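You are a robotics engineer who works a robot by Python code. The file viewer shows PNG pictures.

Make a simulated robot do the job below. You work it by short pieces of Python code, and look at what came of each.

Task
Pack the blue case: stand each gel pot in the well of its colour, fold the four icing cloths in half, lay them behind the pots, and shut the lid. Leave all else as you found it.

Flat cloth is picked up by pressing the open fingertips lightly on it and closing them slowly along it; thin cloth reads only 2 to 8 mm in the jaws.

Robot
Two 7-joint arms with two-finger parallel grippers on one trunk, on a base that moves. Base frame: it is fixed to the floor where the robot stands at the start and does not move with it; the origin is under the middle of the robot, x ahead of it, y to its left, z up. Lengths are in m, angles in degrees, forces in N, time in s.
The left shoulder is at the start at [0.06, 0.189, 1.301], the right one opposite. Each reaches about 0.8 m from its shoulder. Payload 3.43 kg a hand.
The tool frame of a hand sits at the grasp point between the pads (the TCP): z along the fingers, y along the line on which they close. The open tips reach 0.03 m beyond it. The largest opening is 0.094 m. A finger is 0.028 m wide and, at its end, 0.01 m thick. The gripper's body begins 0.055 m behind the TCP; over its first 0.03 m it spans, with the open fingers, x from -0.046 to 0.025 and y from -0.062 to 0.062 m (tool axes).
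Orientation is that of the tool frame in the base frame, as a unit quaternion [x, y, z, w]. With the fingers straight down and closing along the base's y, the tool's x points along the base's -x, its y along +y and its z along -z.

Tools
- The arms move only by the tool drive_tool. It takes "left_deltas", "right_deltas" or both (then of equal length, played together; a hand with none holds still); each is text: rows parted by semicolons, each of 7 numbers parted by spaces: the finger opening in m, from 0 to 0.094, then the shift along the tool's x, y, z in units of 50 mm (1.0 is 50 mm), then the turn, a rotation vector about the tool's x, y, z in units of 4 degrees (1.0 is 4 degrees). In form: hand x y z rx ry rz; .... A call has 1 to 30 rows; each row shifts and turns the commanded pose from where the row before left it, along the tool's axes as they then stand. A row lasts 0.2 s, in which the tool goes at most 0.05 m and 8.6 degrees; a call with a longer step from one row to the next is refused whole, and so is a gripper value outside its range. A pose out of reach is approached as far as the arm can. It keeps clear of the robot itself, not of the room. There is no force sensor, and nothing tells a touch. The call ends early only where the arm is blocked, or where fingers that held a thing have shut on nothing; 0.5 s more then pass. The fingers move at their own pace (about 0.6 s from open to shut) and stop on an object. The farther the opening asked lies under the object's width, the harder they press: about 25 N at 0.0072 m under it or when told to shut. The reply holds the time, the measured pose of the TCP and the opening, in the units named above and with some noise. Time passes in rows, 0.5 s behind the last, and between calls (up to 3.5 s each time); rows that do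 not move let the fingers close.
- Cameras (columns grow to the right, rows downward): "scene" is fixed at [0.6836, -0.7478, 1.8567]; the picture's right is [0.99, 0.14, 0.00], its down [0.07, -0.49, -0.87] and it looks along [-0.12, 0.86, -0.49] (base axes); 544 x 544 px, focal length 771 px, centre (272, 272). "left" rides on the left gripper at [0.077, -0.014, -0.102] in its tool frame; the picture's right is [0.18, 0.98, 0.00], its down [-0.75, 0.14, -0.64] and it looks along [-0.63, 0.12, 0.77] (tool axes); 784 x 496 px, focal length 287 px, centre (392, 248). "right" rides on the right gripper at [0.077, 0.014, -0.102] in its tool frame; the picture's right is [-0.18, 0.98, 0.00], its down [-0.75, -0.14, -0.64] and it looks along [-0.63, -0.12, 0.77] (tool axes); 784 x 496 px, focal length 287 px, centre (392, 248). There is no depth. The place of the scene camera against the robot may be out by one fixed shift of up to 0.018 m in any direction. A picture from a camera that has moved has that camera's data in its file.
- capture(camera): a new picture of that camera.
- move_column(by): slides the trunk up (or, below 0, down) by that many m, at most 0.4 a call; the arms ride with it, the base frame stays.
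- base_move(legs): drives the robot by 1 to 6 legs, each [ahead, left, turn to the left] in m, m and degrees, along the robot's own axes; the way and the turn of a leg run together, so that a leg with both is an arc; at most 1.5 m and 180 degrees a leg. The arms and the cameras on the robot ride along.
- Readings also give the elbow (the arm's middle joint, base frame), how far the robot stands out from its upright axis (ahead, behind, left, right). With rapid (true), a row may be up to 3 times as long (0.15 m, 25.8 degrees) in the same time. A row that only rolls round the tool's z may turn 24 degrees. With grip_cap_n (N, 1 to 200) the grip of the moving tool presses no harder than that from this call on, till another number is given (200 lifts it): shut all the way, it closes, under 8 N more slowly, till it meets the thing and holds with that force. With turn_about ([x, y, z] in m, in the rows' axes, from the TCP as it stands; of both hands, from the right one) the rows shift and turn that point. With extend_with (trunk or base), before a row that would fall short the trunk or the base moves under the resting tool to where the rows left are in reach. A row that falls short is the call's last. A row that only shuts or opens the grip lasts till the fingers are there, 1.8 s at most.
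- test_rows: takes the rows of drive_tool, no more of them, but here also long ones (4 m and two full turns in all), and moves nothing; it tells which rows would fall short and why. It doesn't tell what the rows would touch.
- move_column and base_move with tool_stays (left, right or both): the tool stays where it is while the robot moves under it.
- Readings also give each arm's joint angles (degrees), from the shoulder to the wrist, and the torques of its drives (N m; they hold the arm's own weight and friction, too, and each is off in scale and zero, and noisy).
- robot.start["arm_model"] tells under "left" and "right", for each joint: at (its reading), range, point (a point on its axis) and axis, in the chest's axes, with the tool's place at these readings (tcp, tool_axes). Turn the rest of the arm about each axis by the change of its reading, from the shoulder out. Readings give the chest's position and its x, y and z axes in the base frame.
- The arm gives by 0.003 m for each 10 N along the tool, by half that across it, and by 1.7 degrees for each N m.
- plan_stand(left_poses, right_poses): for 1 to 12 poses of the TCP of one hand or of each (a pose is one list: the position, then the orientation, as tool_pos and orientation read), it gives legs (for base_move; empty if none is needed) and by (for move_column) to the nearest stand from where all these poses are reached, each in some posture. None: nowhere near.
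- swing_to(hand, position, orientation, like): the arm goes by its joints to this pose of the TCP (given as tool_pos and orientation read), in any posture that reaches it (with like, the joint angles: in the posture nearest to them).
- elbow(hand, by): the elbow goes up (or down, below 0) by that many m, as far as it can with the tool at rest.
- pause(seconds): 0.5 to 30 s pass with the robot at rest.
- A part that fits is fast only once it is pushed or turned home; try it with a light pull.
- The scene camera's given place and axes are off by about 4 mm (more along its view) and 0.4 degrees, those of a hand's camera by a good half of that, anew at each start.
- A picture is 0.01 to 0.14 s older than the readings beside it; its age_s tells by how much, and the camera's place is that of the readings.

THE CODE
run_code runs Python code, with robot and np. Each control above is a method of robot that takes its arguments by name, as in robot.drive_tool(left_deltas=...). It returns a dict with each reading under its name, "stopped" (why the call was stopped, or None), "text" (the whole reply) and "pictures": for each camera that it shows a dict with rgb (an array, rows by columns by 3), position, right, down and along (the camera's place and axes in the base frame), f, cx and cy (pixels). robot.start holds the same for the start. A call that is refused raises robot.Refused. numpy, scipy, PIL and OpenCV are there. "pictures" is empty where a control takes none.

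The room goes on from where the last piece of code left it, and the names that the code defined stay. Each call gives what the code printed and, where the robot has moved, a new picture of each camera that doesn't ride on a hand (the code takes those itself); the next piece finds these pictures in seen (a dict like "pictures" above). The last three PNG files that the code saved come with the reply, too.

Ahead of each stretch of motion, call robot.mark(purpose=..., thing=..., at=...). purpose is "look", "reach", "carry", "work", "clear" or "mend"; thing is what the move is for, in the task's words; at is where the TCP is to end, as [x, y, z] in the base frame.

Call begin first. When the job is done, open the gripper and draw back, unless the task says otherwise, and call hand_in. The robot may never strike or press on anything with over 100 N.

Request:
begin()

```text
The code runs in /workdir/runs/start0.
time_s: 0.0
left_tool_pos: [0.3126, 0.3061, 1.2518]
left_orientation: [0.002, 1.0, -0.002, -0.003]
left_finger_gap: 0.094
left_joint angles: [24.9, 0.9, 5.6, 125.7, 0.1, 48.1, -25.1]
left_joint torques: [0.4, -6.29, -5.99, -4.23, 0.01, 0.03, 0.02]
left_elbow: [0.1099, 0.212, 1.613]
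right_tool_pos: [0.2841, 0.0244, 1.2716]
right_orientation: [-0.002, 1.0, 0.003, -0.004]
right_finger_gap: 0.094
right_joint angles: [-43.2, 3.6, 5.8, 117.2, 0.7, 53.4, 42.6]
right_joint torques: [0.22, -7.61, -6.44, -4.56, 0.05, 0.06, -0.04]
right_elbow: [0.1109, -0.1409, 1.61]
trunk travel left (down, up): [-0.873, 0.117]
robot x, y, heading: [0.0, 0.0027, -0.1]
stands out: [0.36, 0.23, 0.37, 0.28]
chest position: [0.0007, 0.0008, 1.3005]
chest axes: [[1.0, 0.0, -0.0006], [0.0, 1.0, -0.0007], [0.0006, 0.0007, 1.0]]
at 0 s; pictures: scene
```

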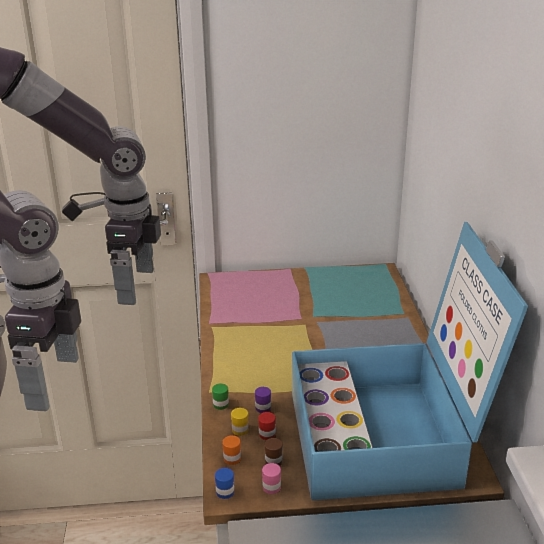

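```python
from PIL import Image
import json
print(robot.start.keys())
for k,v in robot.start.items():
    if k not in('pictures',): print(k, v if k!='text' else '')
print({k:v for k,v in robot.start['pictures']['scene'].items() if k!='rgb'})
def cap(c,name=None,scale=1):
    r=robot.capture(camera=c)
    p=r['pictures'][c]
    im=Image.fromarray(p['rgb'].astype('uint8'))
    if scale!=1: im=im.resize((int(im.width*scale),int(im.height*scale)),Image.LANCZOS)
    im.save(name or c+'.png')
    return p
ps=cap('scene',scale=2.5);pl=cap('left',scale=1.5);pr=cap('right',scale=1.5)
for p in (pl,pr): print({k:v for k,v in p.items() if k!='rgb'})
```

```text
dict_keys(['stopped', 'text', 'time_s', 'left_tool_pos', 'left_orientation', 'left_finger_gap', 'left_joint angles', 'left_joint torques', 'left_elbow', 'right_tool_pos', 'right_orientation', 'right_finger_gap', 'right_joint angles', 'right_joint torques', 'right_elbow', 'trunk travel left (down, up)', 'robot x, y, heading', 'stands out', 'chest position', 'chest axes', 'pictures', 'arm_model'])
stopped None
text 
time_s 0.0
left_tool_pos [0.3126, 0.3061, 1.2518]
left_orientation [0.002, 1.0, -0.002, -0.003]
left_finger_gap 0.094
left_joint angles [24.9, 0.9, 5.6, 125.7, 0.1, 48.1, -25.1]
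left_joint torques [0.4, -6.29, -5.99, -4.23, 0.01, 0.03, 0.02]
left_elbow [0.1099, 0.212, 1.613]
right_tool_pos [0.2841, 0.0244, 1.2716]
right_orientation [-0.002, 1.0, 0.003, -0.004]
right_finger_gap 0.094
right_joint angles [-43.2, 3.6, 5.8, 117.2, 0.7, 53.4, 42.6]
right_joint torques [0.22, -7.61, -6.44, -4.56, 0.05, 0.06, -0.04]
right_elbow [0.1109, -0.1409, 1.61]
trunk travel left (down, up) [-0.873, 0.117]
robot x, y, heading [0.0, 0.0027, -0.1]
stands out [0.36, 0.23, 0.37, 0.28]
chest position [0.0007, 0.0008, 1.3005]
chest axes [[1.0, 0.0, -0.0006], [0.0, 1.0, -0.0007], [0.0006, 0.0007, 1.0]]
arm_model {'left': {'at': [24.89, 0.89, 5.6, 125.7, 0.09, 48.11, -25.12], 'range': [[-129.0, 129.0], [-18.0, 155.0], [-26.0, 95.0], [2.0, 147.0], [-164.0, 164.0], [-115.0, 55.0], [-172.0, 172.0]], 'point': [[0.0593, 0.1879, -0.0994], [0.0592, 0.1879, 0.0006], [0.0614, 0.1888, 0.1593], [0.1089, 0.2107, 0.3132], [0.1882, 0.2476, 0.2808], [0.3118, 0.305, 0.1574], [0.3116, 0.3048, 0.0874]], 'axis': [[-0.0006, -0.0007, 1.0], [-0.4209, 0.9071, 0.0004], [-0.4209, 0.9071, 0.0004], [-0.4209, 0.9071, 0.0004], [-0.6724, -0.3123, 0.6711], [-0.4218, 0.9067, -0.0007], [0.004, 0.0026, 1.0]], 'slides': [False, False, False, False, False, False, False], 'tcp': [0.311, 0.3045, -0.0476], 'tool_axes': [[-1.0, 0.0029, 0.0039], [0.0029, 1.0, -0.0026], [-0.004, -0.0026, -1.0]]}, 'right': {'at': [-43.19, 3.57, 5.82, 117.17, 0.7, 53.36, 42.57], 'range': [[-129.0, 129.0], [-18.0, 155.0], [-26.0, 95.0], [2.0, 147.0], [-164.0, 164.0], [-115.0, 55.0], [-172.0, 172.0]], 'point': [[0.0593, -0.1897, -0.0997], [0.0592, -0.1898, 0.0003], [0.0664, -0.1832, 0.1588], [0.1101, -0.1421, 0.3098], [0.1759, -0.0804, 0.2862], [0.2836, 0.0208, 0.1767], [0.2833, 0.0214, 0.1068]], 'axis': [[0.0006, 0.0007, -1.0], [-0.6844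, 0.7291, 0.0001], [-0.6844, 0.7291, 0.0001], [-0.6844, 0.7291, 0.0001], [0.586, 0.5502, -0.5949], [-0.6791, 0.734, 0.0099], [-0.0051, 0.0089, -0.9999]], 'slides': [False, False, False, False, False, False, False], 'tcp': [0.2826, 0.0226, -0.0282], 'tool_axes': [[-1.0, -0.0036, 0.005], [-0.0035, 1.0, 0.0089], [-0.0051, 0.0089, -0.9999]]}}
{'position': array([ 0.6836, -0.7478,  1.8567]), 'right': array([0.9903, 0.1391, 0.    ]), 'down': array([ 0.0686, -0.4886, -0.8698]), 'along': array([-0.121 ,  0.8614, -0.4934]), 'f': 770.9, 'cx': 272.0, 'cy': 272.0, 'age_s': 0.043}
{'position': array([0.2364, 0.2918, 1.3537]), 'right': array([-0.1824,  0.9832, -0.0041]), 'down': array([0.7571, 0.1431, 0.6375]), 'along': array([ 0.6273,  0.1132, -0.7705]), 'f': 287.2, 'cx': 392.0, 'cy': 248.0, 'age_s': 0.041}
{'position': array([0.2068, 0.0375, 1.3743]), 'right': array([0.1794, 0.9837, 0.0052]), 'down': array([ 0.7582, -0.1416,  0.6365]), 'along': array([ 0.6269, -0.1103, -0.7712]), 'f': 287.2, 'cx': 392.0, 'cy': 248.0, 'age_s': 0.012}
at 0 s; pictures: scene.png, left.png, right.png
```

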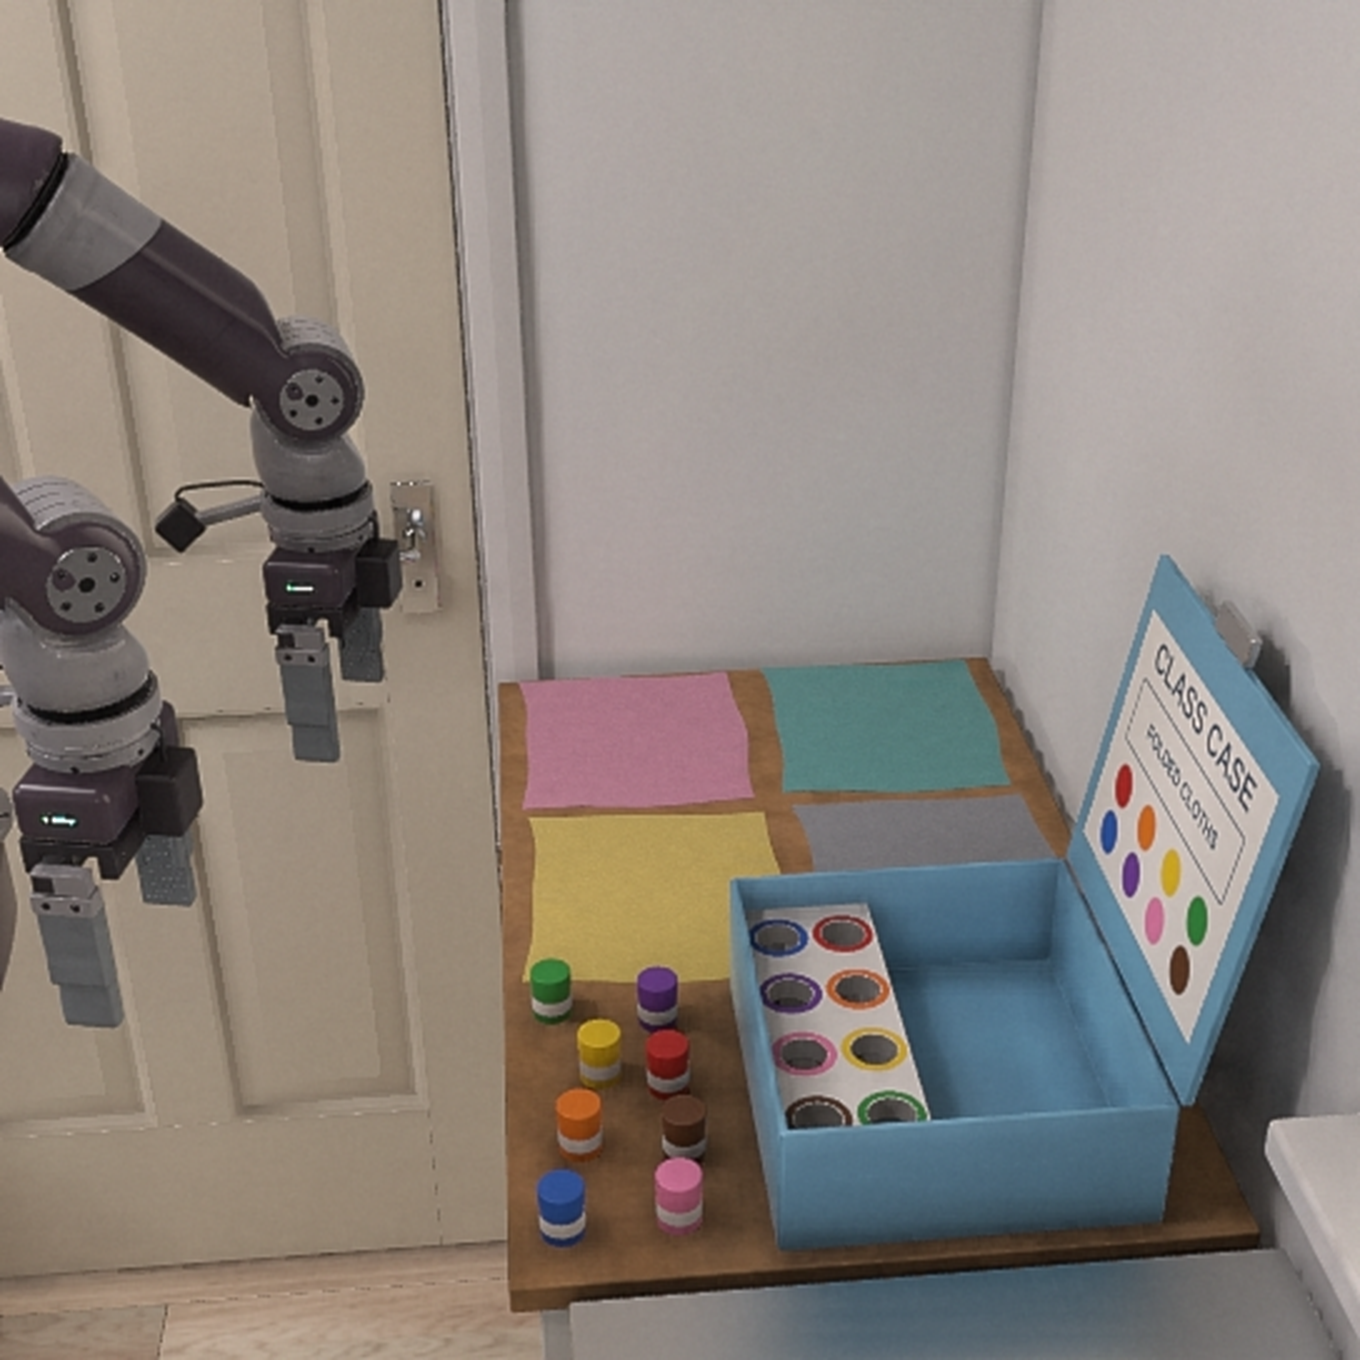

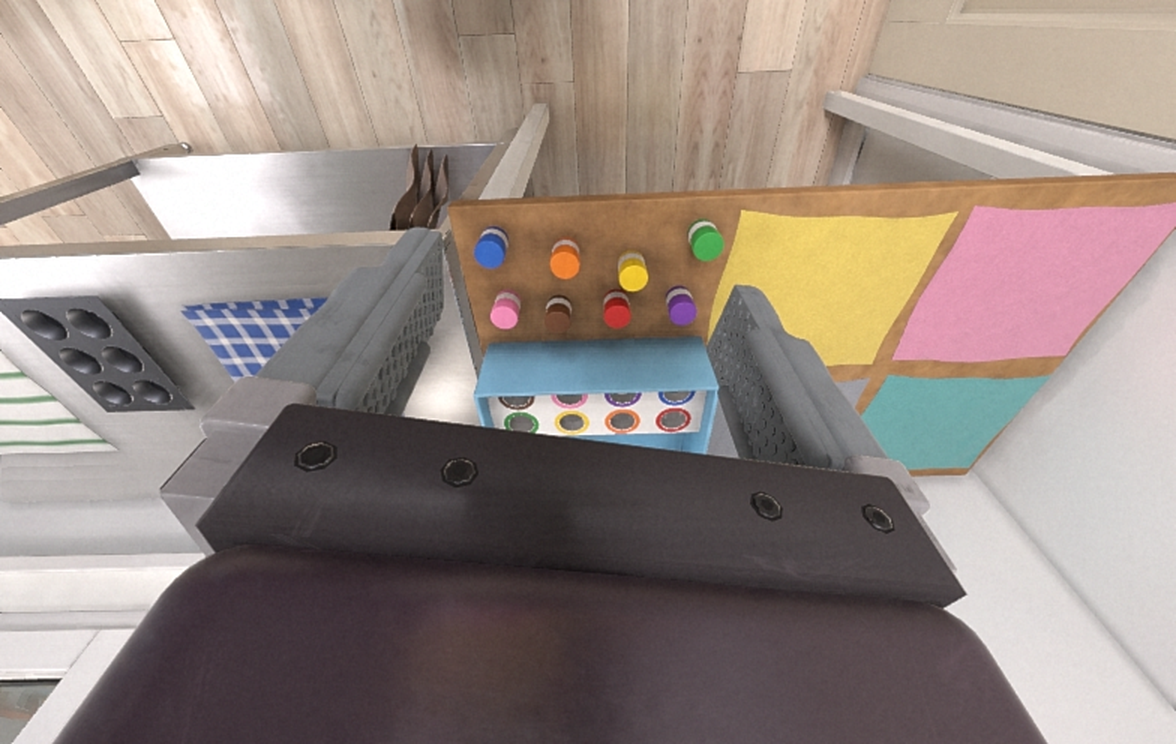

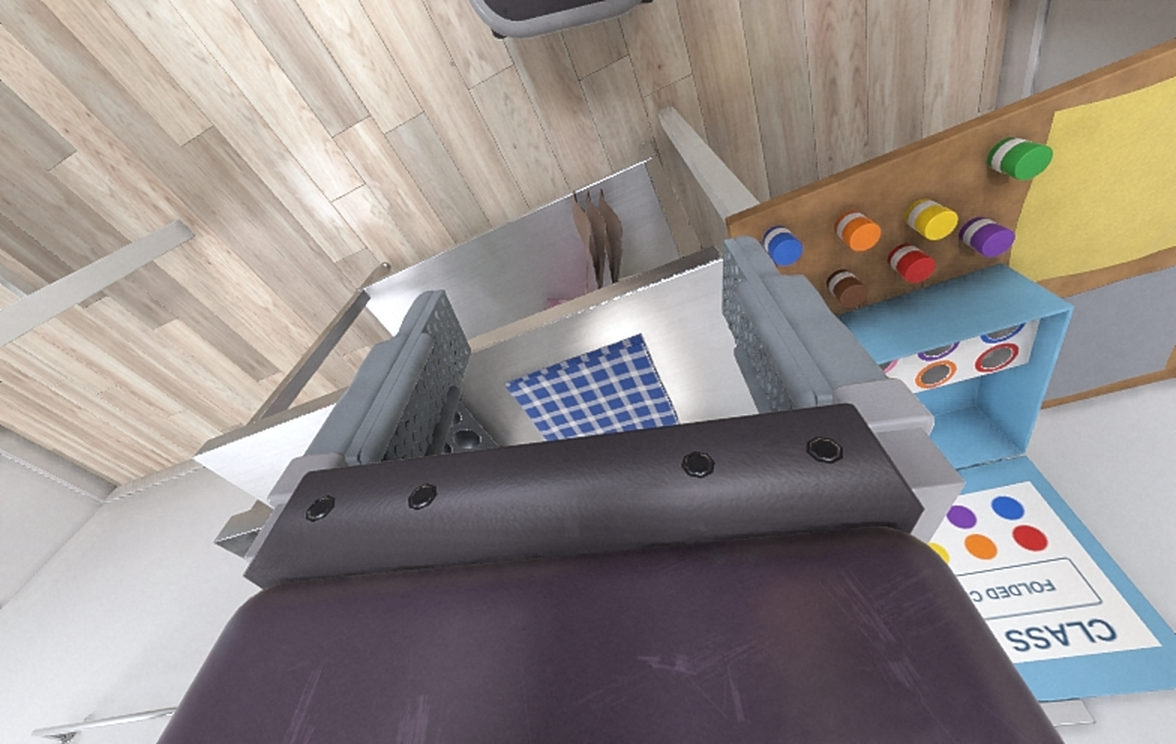

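```python
from PIL import ImageDraw
def crop(p,box,scale,name,grid=20):
    im=Image.fromarray(p['rgb'].astype('uint8')).crop(box)
    im=im.resize((int(im.width*scale),int(im.height*scale)),Image.BICUBIC)
    d=ImageDraw.Draw(im)
    if grid:
        for x in range((box[0]//grid+1)*grid,box[2],grid):
            d.line([((x-box[0])*scale,0),((x-box[0])*scale,8)],fill=(255,0,0)); d.text(((x-box[0])*scale+2,8),str(x),fill=(255,0,0))
        for y in range((box[1]//grid+1)*grid,box[3],grid):
            d.line([(0,(y-box[1])*scale),(8,(y-box[1])*scale)],fill=(255,0,0)); d.text((10,(y-box[1])*scale-4),str(y),fill=(255,0,0))
    im.save(name)
def ray(p,u,v):
    d=np.array(p['along'])+np.array(p['right'])*(u-p['cx'])/p['f']+np.array(p['down'])*(v-p['cy'])/p['f']
    return np.array(p['position']),d/np.linalg.norm(d)
def onz(p,u,v,z):
    o,d=ray(p,u,v); return o+d*(z-o[2])/d[2]
def proj(p,X):
    d=np.array(X)-p['position']; z=d@p['along']
    return np.array([p['cx']+p['f']*(d@p['right'])/z,p['cy']+p['f']*(d@p['down'])/z])
def tri(*obs):
    A=np.zeros((3,3));b=np.zeros(3)
    for p,u,v in obs:
        o,d=ray(p,u,v);M=np.eye(3)-np.outer(d,d);A+=M;b+=M@o
    X=np.linalg.solve(A,b)
    return X,[np.round(proj(p,X)-[u,v],1) for p,u,v in obs]
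np.set_printoptions(precision=4,suppress=True,linewidth=150)
crop(ps,(190,320,400,530),6,'a.png')
crop(pl,(290,120,500,320),6,'b.png')
crop(pr,(470,70,730,330),5,'c.png')
```

```text
at 0 s; pictures: a.png, b.png, c.png
```

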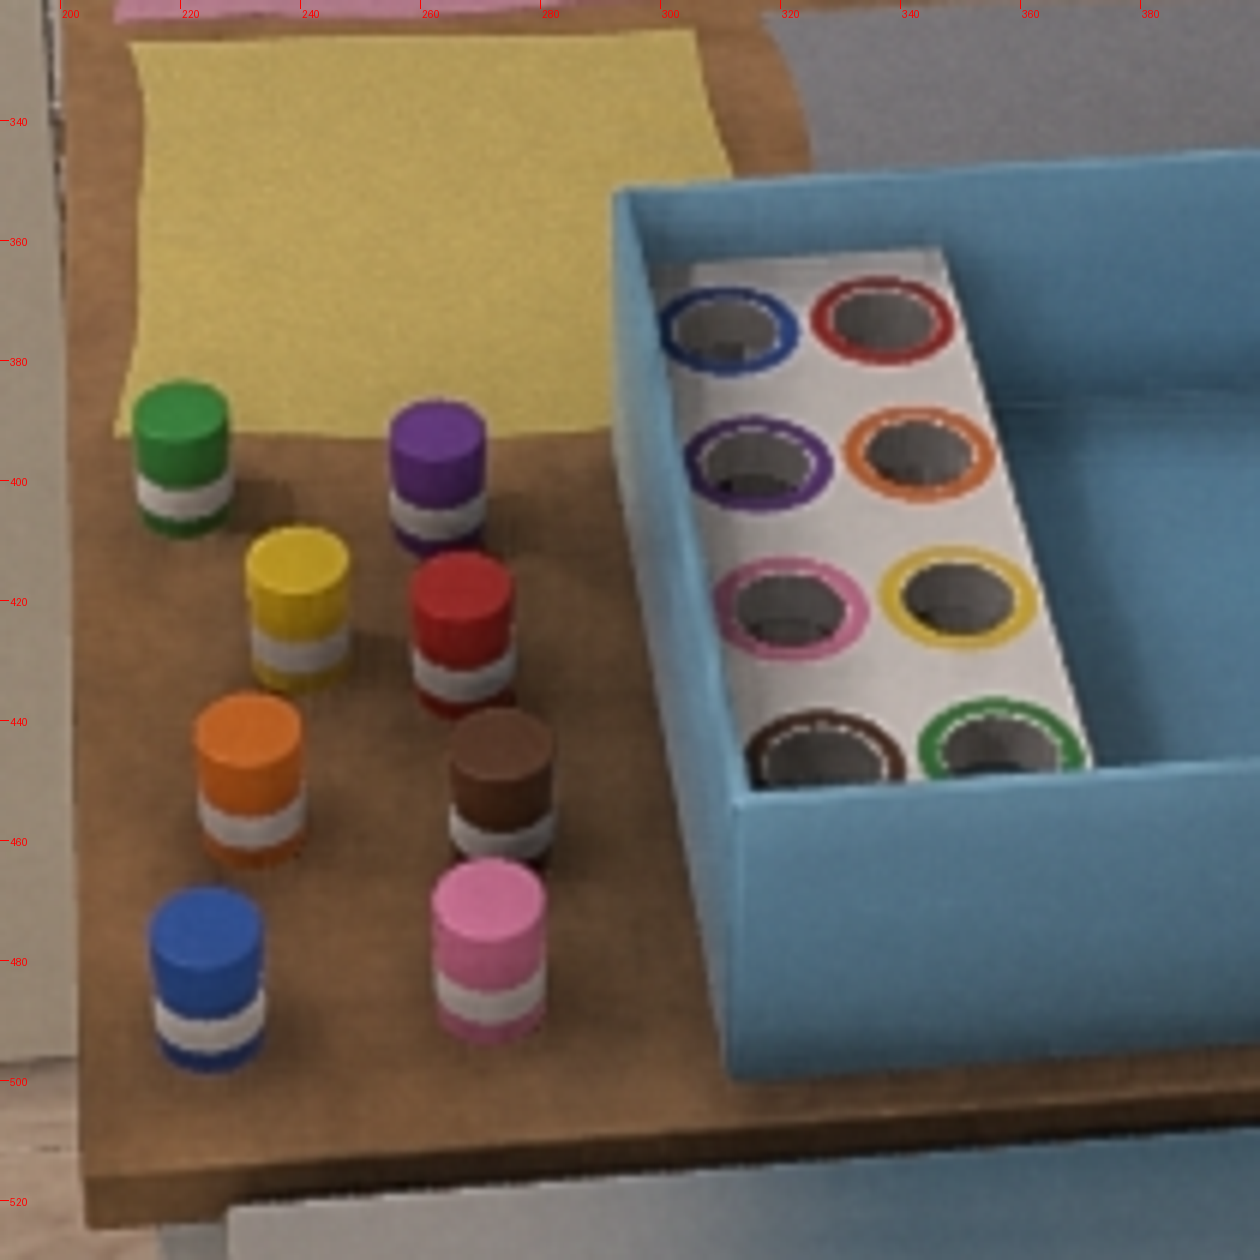

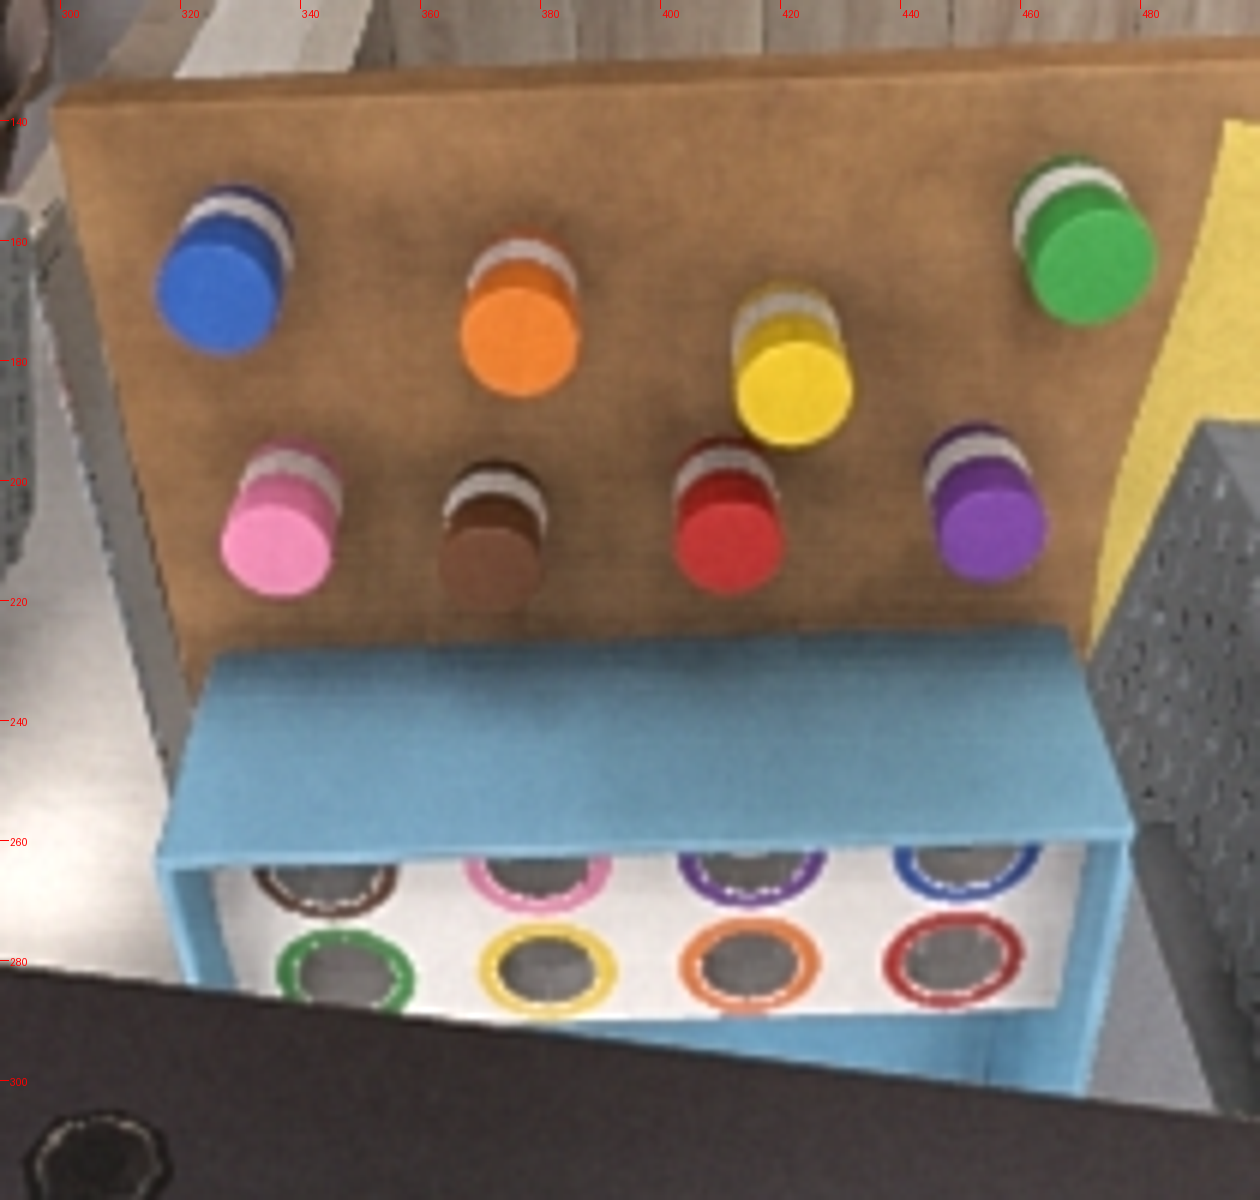

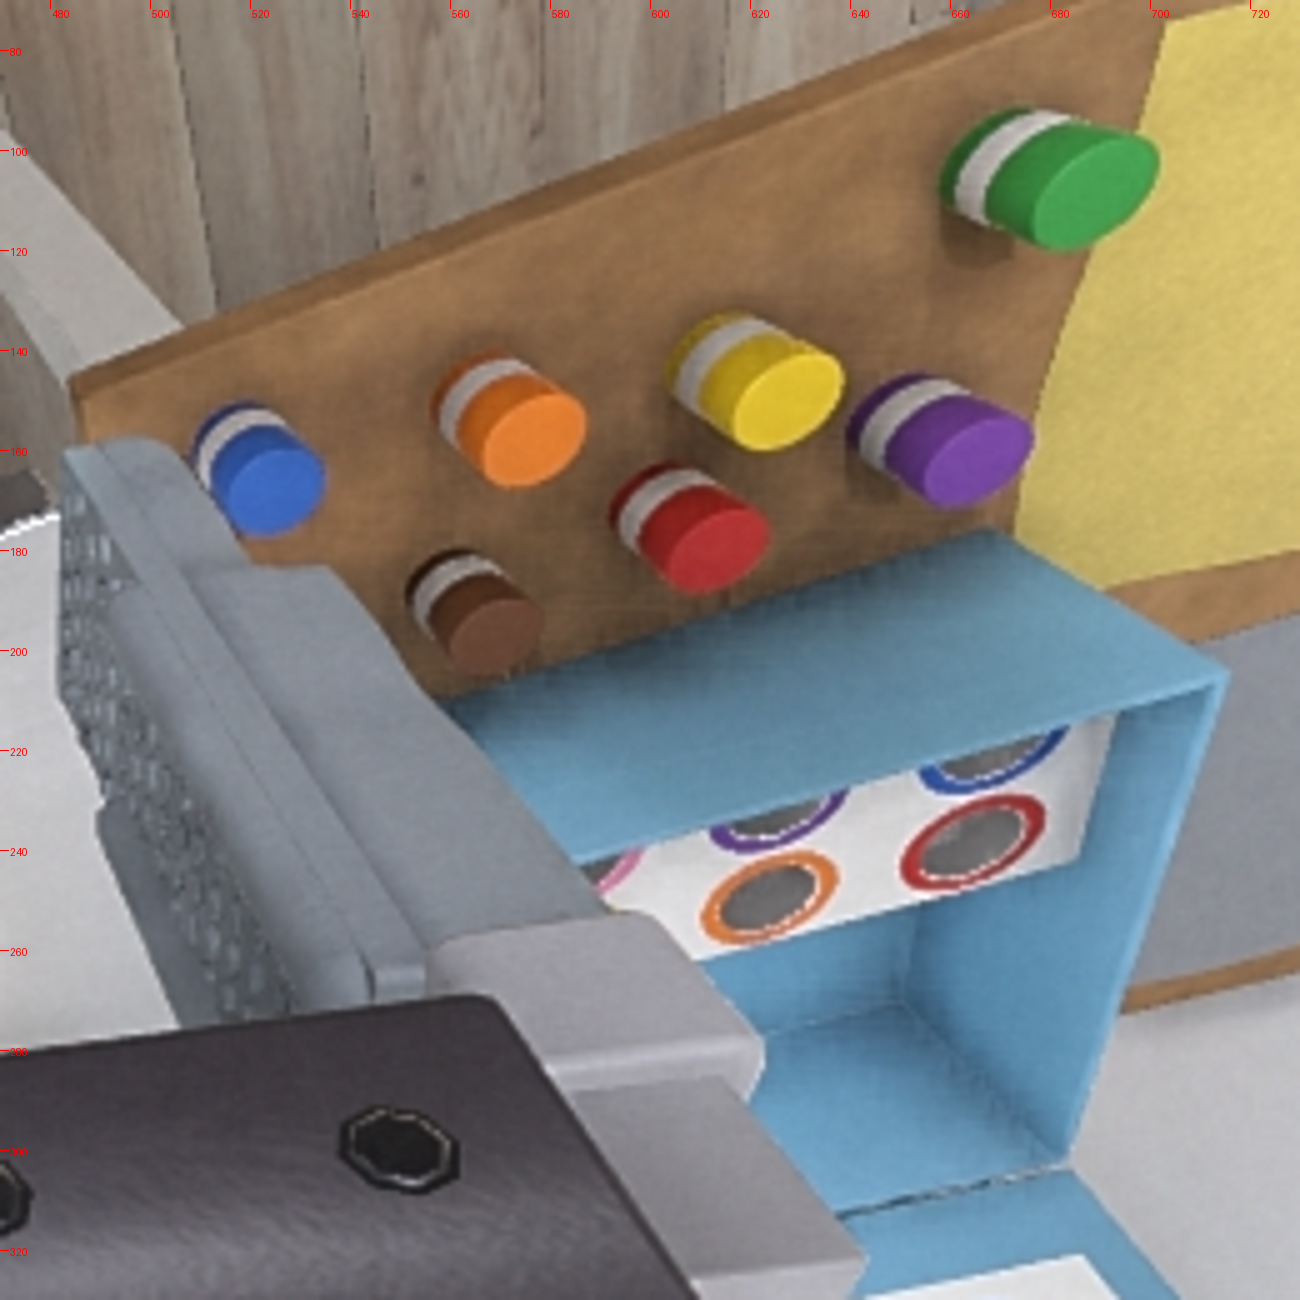

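```python
S=lambda x,y:(190+x/6,320+y/6)
L=lambda x,y:(290+x/6,120+y/6)
Rr=lambda x,y:(470+x/5,70+y/5)
obs={
'p_green':(S(181,410),L(1091,266),Rr(1096,192)),
'p_purple':(S(438,430),L(991,532),Rr(978,457)),
'p_yellow':(S(298,560),L(794,393),Rr(789,401)),
'p_red':(S(462,585),L(729,544),Rr(715,546)),
'p_orange':(S(249,729),L(520,341),Rr(533,439)),
'p_brown':(S(501,745),L(491,564),Rr(495,635)),
'p_blue':(S(206,928),L(219,297),Rr(274,490)),
'p_pink':(S(489,898),L(277,547),None),
'w_red':(S(883,321),L(953,960),Rr(972,842)),
'w_orange':(S(919,454),L(750,966),Rr(769,897)),
'w_yellow':(S(958,598),L(548,971),None),
'w_green':(S(1001,751),L(346,977),None),
'c_FLtop':(S(614,190),L(1134,828),Rr(1228,672)),
'c_FRtop':(S(736,800),L(157,856),None),
'c_FRbot':(S(728,1080),L(218,652),None),
'c_FLbot':(None,L(1066,626),Rr(990,527)),
't_FR':(S(85,1180),L(58,107),Rr(76,400)),
'y_FR':(S(113,436),L(1226,119),Rr(1165,26)),
'ins_BL':(S(941,248),L(1057,1006),Rr(1080,858)),
}
cams=[ps,pl,pr]
for k,o in obs.items():
    X,e=tri(*[(c,*uv) for c,uv in zip(cams,o) if uv])
    s=''
    if o[1] and o[2]: s=tri((pl,*o[1]),(pr,*o[2]))
    print(k,X,e,s)
```

```text
p_green [0.4069 0.4627 0.8922] [array([-0.6, -2.9]), array([ 2.9, -0.2]), array([-9.1,  2.3])] (array([0.3943, 0.4463, 0.9246]), [array([ 0.4, -1.1]), array([-0.3,  1.2])])
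p_purple [0.494  0.4628 0.8928] [array([-0.7, -2.7]), array([ 2.7, -0.5]), array([-7.5,  1.8])] (array([0.4761, 0.4465, 0.9243]), [array([ 0.3, -1. ]), array([-0.1,  1.1])])
p_yellow [0.4597 0.3907 0.8932] [array([-0.6, -2.9]), array([ 2.8, -0.1]), array([-7.3,  1.5])] (array([0.4448, 0.3798, 0.9232]), [array([ 0.2, -0.8]), array([-0.1,  0.8])])
p_red [0.5133 0.3837 0.8935] [array([-0.9, -2.2]), array([ 2.7, -0.3]), array([-5.9,  1.7])] (array([0.4963, 0.3735, 0.921 ]), [array([ 0.2, -1. ]), array([-0.,  1.])])
p_orange [0.4585 0.3095 0.8931] [array([-0.8, -2.5]), array([3., 0.]), array([-6. ,  1.6])] (array([0.4449, 0.3037, 0.92  ]), [array([ 0.2, -0.8]), array([-0.1,  0.8])])
p_brown [0.5357 0.312  0.8937] [array([-1. , -2.4]), array([2.8, 0.4]), array([-5.4,  0.9])] (array([0.5175, 0.3057, 0.921 ]), [array([ 0.1, -0.3]), array([-0. ,  0.3])])
p_blue [0.4616 0.2241 0.893 ] [array([-1.1, -2.4]), array([3.4, 0.4]), array([-5.1,  1.4])] (array([0.4483, 0.2227, 0.9184]), [array([ 0.1, -0.7]), array([-0. ,  0.7])])
p_pink [0.543  0.2403 0.8939] [array([-0.5,  0.4]), array([0.3, 0.5])] 
w_red [0.6391 0.4899 0.9332] [array([-0.5, -2.8]), array([ 2.1, -0.8]), array([-6.2,  0.9])] (array([0.6141, 0.4732, 0.9604]), [array([ 0.1, -0.6]), array([0.1, 0.7])])
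w_orange [0.655  0.4215 0.9332] [array([-0.6, -2.8]), array([ 2.3, -0.8]), array([-5.6,  0.9])] (array([0.63  , 0.4093, 0.9594]), [array([ 0.1, -0.7]), array([0.1, 0.8])])
w_yellow [0.6728 0.3478 0.933 ] [array([ 0.3, -0.5]), array([-0.2, -0.5])] 
w_green [0.6882 0.2789 0.9348] [array([ 0. , -0.1]), array([-0. , -0.1])] 
c_FLtop [0.5471 0.5123 0.9621] [array([-0.3, -3.2]), array([ 2. , -0.6]), array([-8.2,  0.6])] (array([0.5272, 0.4943, 0.9884]), [array([ 0.1, -0.4]), array([0. , 0.4])])
c_FRtop [0.616  0.218  0.9622] [array([-0.1,  0. ]), array([0.1, 0.1])] 
c_FRbot [0.6163 0.2177 0.8551] [array([-0.3,  0.2]), array([0.1, 0.2])] 
c_FLbot [0.5276 0.4957 0.8871] [array([ 0.2, -0.6]), array([-0. ,  0.7])] (array([0.5276, 0.4957, 0.8871]), [array([ 0.2, -0.6]), array([-0. ,  0.7])])
t_FR [0.4357 0.168  0.8455] [array([-1.2, -1.9]), array([3.2, 1.2]), array([-4. ,  0.9])] (array([0.4248, 0.1689, 0.8703]), [array([ 0. , -0.1]), array([-0. ,  0.1])])
y_FR [0.3743 0.5009 0.8481] [array([-0.3, -3. ]), array([2.6, 0.1]), array([-9.1,  1.9])] (array([0.364 , 0.4821, 0.8835]), [array([ 0.3, -0.8]), array([-0.3,  0.9])])
ins_BL [0.6555 0.5342 0.9328] [array([-0.6, -2.9]), array([ 2.3, -0.6]), array([-6.9,  0.8])] (array([0.6264, 0.5125, 0.9631]), [array([ 0.1, -0.5]), array([0.1, 0.5])])
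at 0 s; pictures: none, as the robot has not moved
```

```python
for i in range(4):
    for c in ('left','right'):
        r=robot.capture(camera=c);p=r['pictures'][c]
        print(c,p['position'],p['right'],p['along'],r.get(c+'_tool_pos'),r.get(c+'_orientation'))
print(r['text'])
from scipy.optimize import least_squares
from scipy.spatial.transform import Rotation as Rot
def adj(p,d):
    q=dict(p);R=Rot.from_rotvec(d[3:6]).as_matrix()
    q['position']=p['position']+d[:3]
    for k in('right','down','along'): q[k]=R@p[k]
    return q
keys=list(obs)
X0=np.array([tri(*[(c,*uv) for c,uv in zip(cams,obs[k]) if uv])[0] for k in keys])
sig=np.array([.011]*3+[np.radians(.4)]*3+([.004]*3+[np.radians(.4)]*3)*2)
def res(x):
    cs=[adj(c,x[6*i:6*i+6]) for i,c in enumerate(cams)]
    X=x[18:].reshape(-1,3);r=list(x[:18]/sig)
    for k,P in zip(keys,X):
        for c,uv in zip(cs,obs[k]):
            if uv: r+=list((proj(c,P)-uv)/0.4)
    return np.array(r)
s=least_squares(res,np.r_[np.zeros(18),X0.ravel()])
print(s.x[:18].reshape(3,6)*[1000,1000,1000,57.3,57.3,57.3],np.sqrt(np.mean(s.fun[18:]**2))*.4)
for k,P in zip(keys,s.x[18:].reshape(-1,3)):print(k,P)
```

```text
left [0.2364 0.2918 1.3537] [-0.1824  0.9832 -0.0041] [ 0.6273  0.1132 -0.7705] None None
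right [0.2068 0.0375 1.3743] [0.1794 0.9837 0.0052] [ 0.6269 -0.1103 -0.7712] None None
left [0.2364 0.2918 1.3537] [-0.1824  0.9832 -0.0041] [ 0.6273  0.1132 -0.7705] None None
right [0.2068 0.0375 1.3743] [0.1794 0.9837 0.0052] [ 0.6269 -0.1103 -0.7712] None None
left [0.2364 0.2918 1.3537] [-0.1824  0.9832 -0.0041] [ 0.6273  0.1132 -0.7705] None None
right [0.2068 0.0375 1.3743] [0.1794 0.9837 0.0052] [ 0.6269 -0.1103 -0.7712] None None
left [0.2364 0.2918 1.3537] [-0.1824  0.9832 -0.0041] [ 0.6273  0.1132 -0.7705] None None
right [0.2068 0.0375 1.3743] [0.1794 0.9837 0.0052] [ 0.6269 -0.1103 -0.7712] None None
taken
[[-2.3534  3.2721 -1.0158  0.3435  0.363  -0.0007]
 [ 0.5862  2.0946  0.5332 -0.0792 -0.0371  0.2059]
 [-0.275  -2.5273 -0.3989 -0.2775 -0.3059 -0.1834]] 0.19115280409380553
p_green [0.4031 0.4554 0.9065]
p_purple [0.4889 0.4564 0.9056]
p_yellow [0.4552 0.3858 0.906 ]
p_red [0.5082 0.3791 0.9055]
p_orange [0.4543 0.3063 0.9053]
p_brown [0.5305 0.309  0.9051]
p_blue [0.4574 0.2225 0.9046]
p_pink [0.5361 0.2437 0.9057]
w_red [0.6327 0.4845 0.9433]
w_orange [0.6485 0.4175 0.943 ]
w_yellow [0.6644 0.3499 0.9433]
w_green [0.68   0.2824 0.9444]
c_FLtop [0.5417 0.5061 0.9724]
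c_FRtop [0.6086 0.2223 0.9716]
c_FRbot [0.6086 0.2216 0.8665]
c_FLbot [0.5429 0.5078 0.8661]
t_FR [0.432  0.167  0.8584]
y_FR [0.3713 0.4916 0.8645]
ins_BL [0.6489 0.5284 0.9429]
at 0 s; pictures: none, as the robot has not moved
```

```python
csA=[adj(c,s.x[6*i:6*i+6]) for i,c in enumerate(cams)]
crop(ps,(190,250,440,410),5,'a.png')
crop(ps,(390,210,544,510),4.5,'b.png')
crop(pl,(460,100,784,340),4,'c.png')
```

```text
at 0 s; pictures: a.png, b.png, c.png
```

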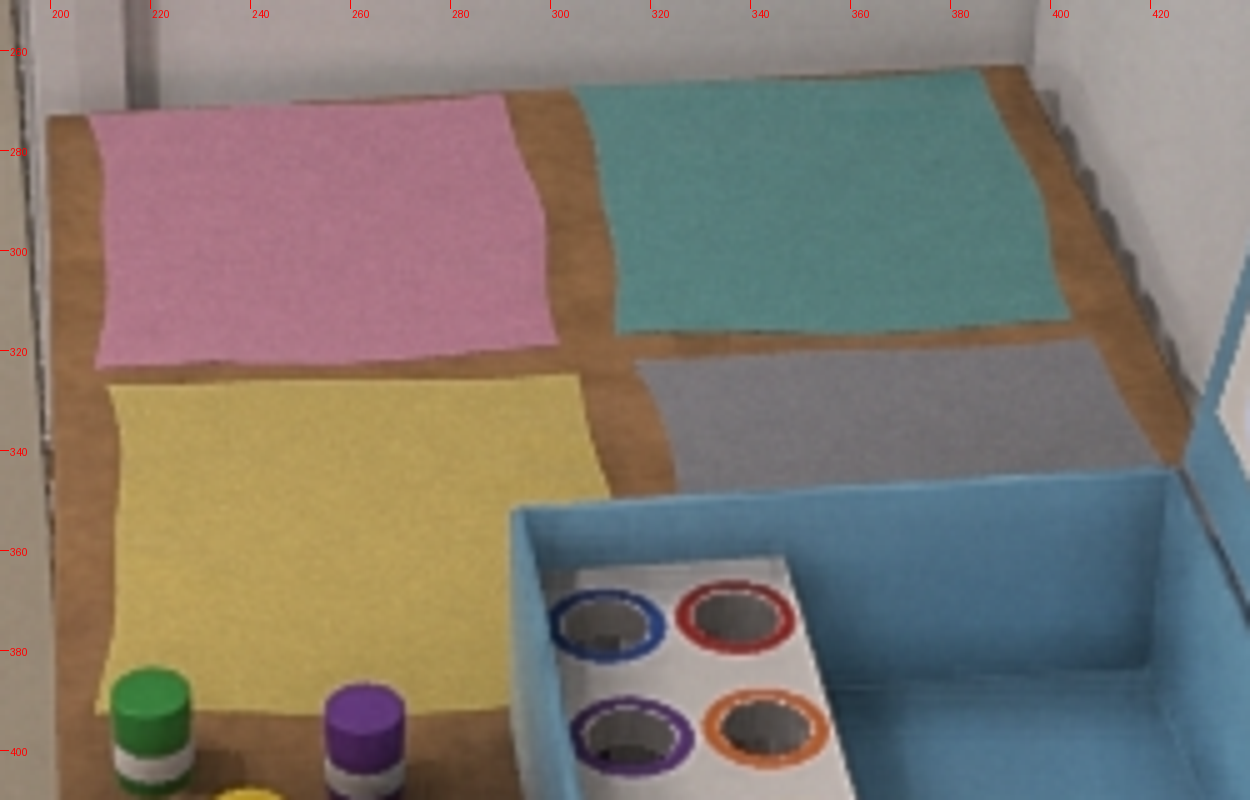

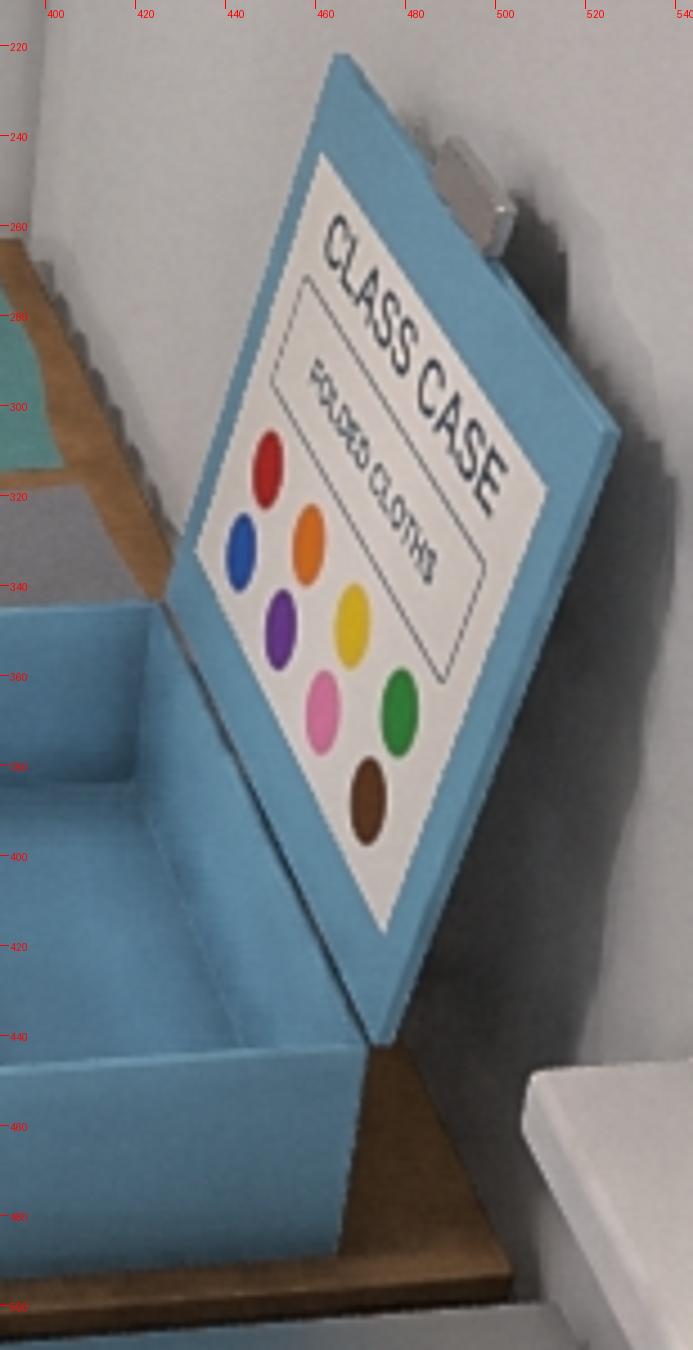

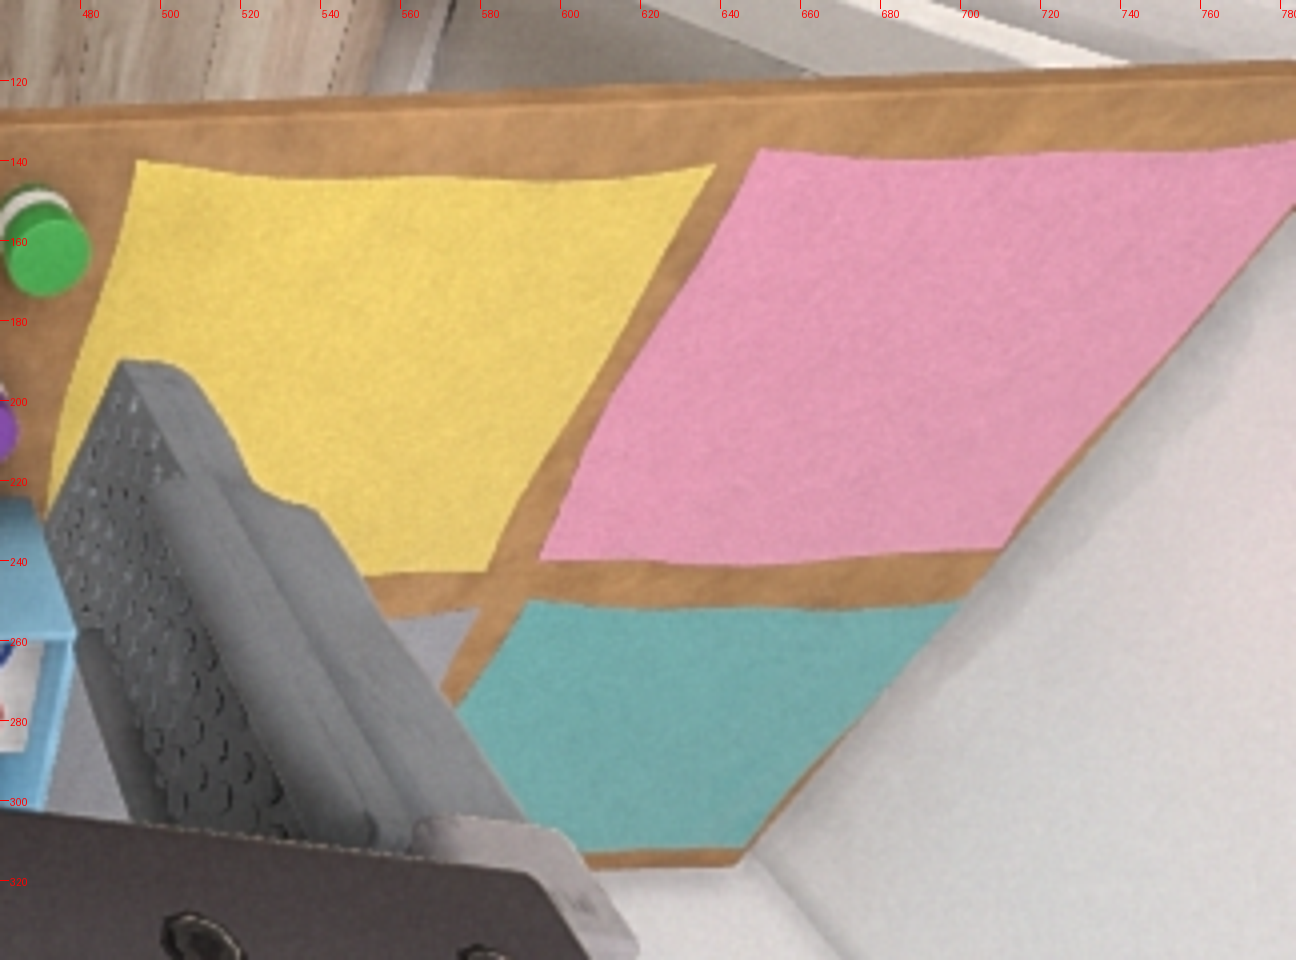

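```python
S2=lambda x,y:(190+x/5,250+y/5)
S3=lambda x,y:(390+x/4.5,210+y/4.5)
L2=lambda x,y:(460+x/4,100+y/4)
obs.update({
'y_FL':(S2(107,385),L2(717,163),None),
'y_BL':(S2(579,375),L2(487,571),None),
'pk_FR':(S2(96,368),L2(759,148),None),
'pk_BR':(S2(558,344),L2(539,559),None),
'pk_BL':(S2(503,95),L2(1001,548),None),
't_FRc':(S2(615,332),L2(527,600),None),
't_FL':(S2(574,87),L2(963,600),None),
't_BL':(S2(979,70),L2(742,848),None),
'g_FL':(S2(635,362),L2(479,609),None),
'tab_BL':(S2(1024,65),L2(737,866),None),
'c_BLtop':(S3(160,602),None,Rr(1066,1160)),
})
def BA(obs,cams,sig,extra=None):
    keys=list(obs);n=len(cams)
    X0=np.array([tri(*[(c,*uv) for c,uv in zip(cams,obs[k]) if uv])[0] for k in keys])
    def res(x):
        cs=[adj(c,x[6*i:6*i+6]) for i,c in enumerate(cams)]
        X=x[6*n:].reshape(-1,3);r=list(x[:6*n]/sig)
        for k,P in zip(keys,X):
            for c,uv in zip(cs,obs[k]):
                if uv: r+=list((proj(c,P)-uv)/0.4)
        if extra: r+=extra(dict(zip(keys,X)))
        return np.array(r)
    s=least_squares(res,np.r_[np.zeros(6*n),X0.ravel()])
    return s,dict(zip(keys,s.x[6*n:].reshape(-1,3))),[adj(c,s.x[6*i:6*i+6]) for i,c in enumerate(cams)]
def extra(P):
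    r=[]
    for grp in (['y_FR','y_FL','y_BL','pk_FR','pk_BR','pk_BL','t_FRc','t_FL','t_BL','g_FL'],[k for k in P if k.startswith('p_')],[k for k in P if k.startswith('w_')]):
        z=np.array([P[k][2] for k in grp]);r+=list((z-z.mean())/0.001)
    return r
s,P,csA=BA(obs,cams,sig,extra)
print(s.x[:18].reshape(3,6)*[1000,1000,1000,57.3,57.3,57.3],np.sqrt(np.mean(s.fun[18:]**2))*.4)
for k in P:print(k,P[k])
sc=csA[0];zt=P['y_FR'][2]
for n,uv in dict(pk_FL=S2(89,114),t_BR=S2(1070,318),g_BL=S2(1090,340),tab_FL=S2(47,116),tab_BR=S3(512,1272),c_BRbot=S3(337,1252)).items(): print(n,onz(sc,*uv,zt))
print('BRtop',onz(sc,*S3(366,1045),P['c_FRtop'][2]))
for n,uv in dict(blue=S(728,331),purple=S(759,463),pink=S(790,609),brown=S(826,765)).items(): print(n,onz(sc,*uv,P['w_red'][2]))
```

```text
[[-0.6278  4.6357  5.4598  0.0962  0.5567 -0.1313]
 [ 0.6201  0.4487  0.0313  0.2695  0.0128  0.3448]
 [-0.5371 -1.0617 -0.7533 -0.2681 -0.2568 -0.2279]] 0.1859874660054476
p_green [0.4032 0.458  0.9046]
p_purple [0.4893 0.4588 0.9039]
p_yellow [0.4554 0.3879 0.9044]
p_red [0.5085 0.3811 0.904 ]
p_orange [0.4542 0.308  0.9042]
p_brown [0.5306 0.3108 0.9038]
p_blue [0.4571 0.2241 0.9039]
p_pink [0.5361 0.2456 0.9042]
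w_red [0.634  0.4872 0.9412]
w_orange [0.6496 0.4197 0.9411]
w_yellow [0.6654 0.352  0.9413]
w_green [0.681  0.2845 0.9419]
c_FLtop [0.5427 0.5089 0.9705]
c_FRtop [0.609  0.224  0.9702]
c_FRbot [0.6089 0.2236 0.8643]
c_FLbot [0.5443 0.5115 0.8629]
t_FR [0.4316 0.1687 0.8573]
y_FR [0.3713 0.4943 0.8625]
ins_BL [0.6505 0.5315 0.9404]
y_FL [0.3256 0.7368 0.8623]
y_BL [0.5442 0.7743 0.8618]
pk_FR [0.317  0.75   0.8622]
pk_BR [0.5317 0.7976 0.8621]
pk_BL [0.4776 1.037  0.8622]
t_FRc [0.5583 0.809  0.8627]
t_FL [0.5136 1.0498 0.8619]
t_BL [0.7286 1.0906 0.8629]
g_FL [0.5697 0.7866 0.8622]
tab_BL [0.7523 1.1097 0.8581]
c_BLtop [0.806  0.5711 0.969 ]
pk_FL [0.263  0.9891 0.8625]
t_BR [0.7738 0.8501 0.8625]
g_BL [0.783  0.8316 0.8625]
tab_FL [0.2414 0.9843 0.8625]
tab_BR [0.9398 0.285  0.8625]
c_BRbot [0.8736 0.2871 0.8625]
BRtop [0.8721 0.2851 0.9702]
blue [0.5839 0.4755 0.9412]
purple [0.5999 0.4086 0.9412]
pink [0.6153 0.3403 0.9412]
brown [0.6311 0.2735 0.9412]
at 0 s; pictures: none, as the robot has not moved
```

```python
th=np.radians(13.0)
for a,b in (('c_FRtop','c_FLtop'),('w_green','w_red'),('c_FLtop','c_BLtop')):
    d=P[b]-P[a];print(a,b,np.degrees(np.arctan2(d[1],d[0])),np.linalg.norm(d))
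O=np.array([0.432,0.168,0]);U=np.array([np.cos(th),np.sin(th),0]);V=np.array([-np.sin(th),np.cos(th),0]);Z=np.array([0,0,1.])
def T(X): X=np.array(X)-O;return np.array([X@U,X@V,X[2]])
def W(u,v,z): return O+u*U+v*V+z*Z
for k in P:print(k,T(P[k]))
crop(pr,(280,0,520,180),5,'a.png')
crop(pl,(300,0,784,160),2.7,'b.png')
crop(ps,(0,240,272,544),4,'c.png')
```

```text
c_FRtop c_FLtop 103.10895071609038 0.2925003127982943
w_green w_red 103.05897920434852 0.20812720527474698
c_FLtop c_BLtop 13.291281517357255 0.27056180360030424
p_green [0.0372 0.289  0.9046]
p_purple [0.1212 0.2705 0.9039]
p_yellow [0.0722 0.209  0.9044]
p_red [0.1225 0.1905 0.904 ]
p_orange [0.0531 0.1314 0.9042]
p_brown [0.1282 0.1169 0.9038]
p_blue [0.0371 0.049  0.9039]
p_pink [0.1189 0.0522 0.9042]
w_red [0.2686 0.2656 0.9412]
w_orange [0.2687 0.1963 0.9411]
w_yellow [0.2688 0.1267 0.9413]
w_green [0.2688 0.0575 0.9419]
c_FLtop [0.1845 0.3073 0.9705]
c_FRtop [0.1851 0.0148 0.9702]
c_FRbot [0.1848 0.0144 0.8643]
c_FLbot [0.1867 0.3095 0.8629]
t_FR [-0.0002  0.0008  0.8573]
y_FR [0.0142 0.3316 0.8625]
ins_BL [0.2947 0.3051 0.9404]
y_FL [0.0243 0.5782 0.8623]
y_BL [0.2457 0.5656 0.8618]
pk_FR [0.0189 0.593  0.8622]
pk_BR [0.2388 0.5911 0.8621]
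pk_BL [0.2399 0.8364 0.8622]
t_FRc [0.2673 0.5962 0.8627]
t_FL [0.2779 0.8408 0.8619]
t_BL [0.4966 0.8322 0.8629]
g_FL [0.2733 0.5717 0.8622]
tab_BL [0.5239 0.8455 0.8581]
c_BLtop [0.4551 0.3087 0.969 ]
at 0 s; pictures: a.png, b.png, c.png
```

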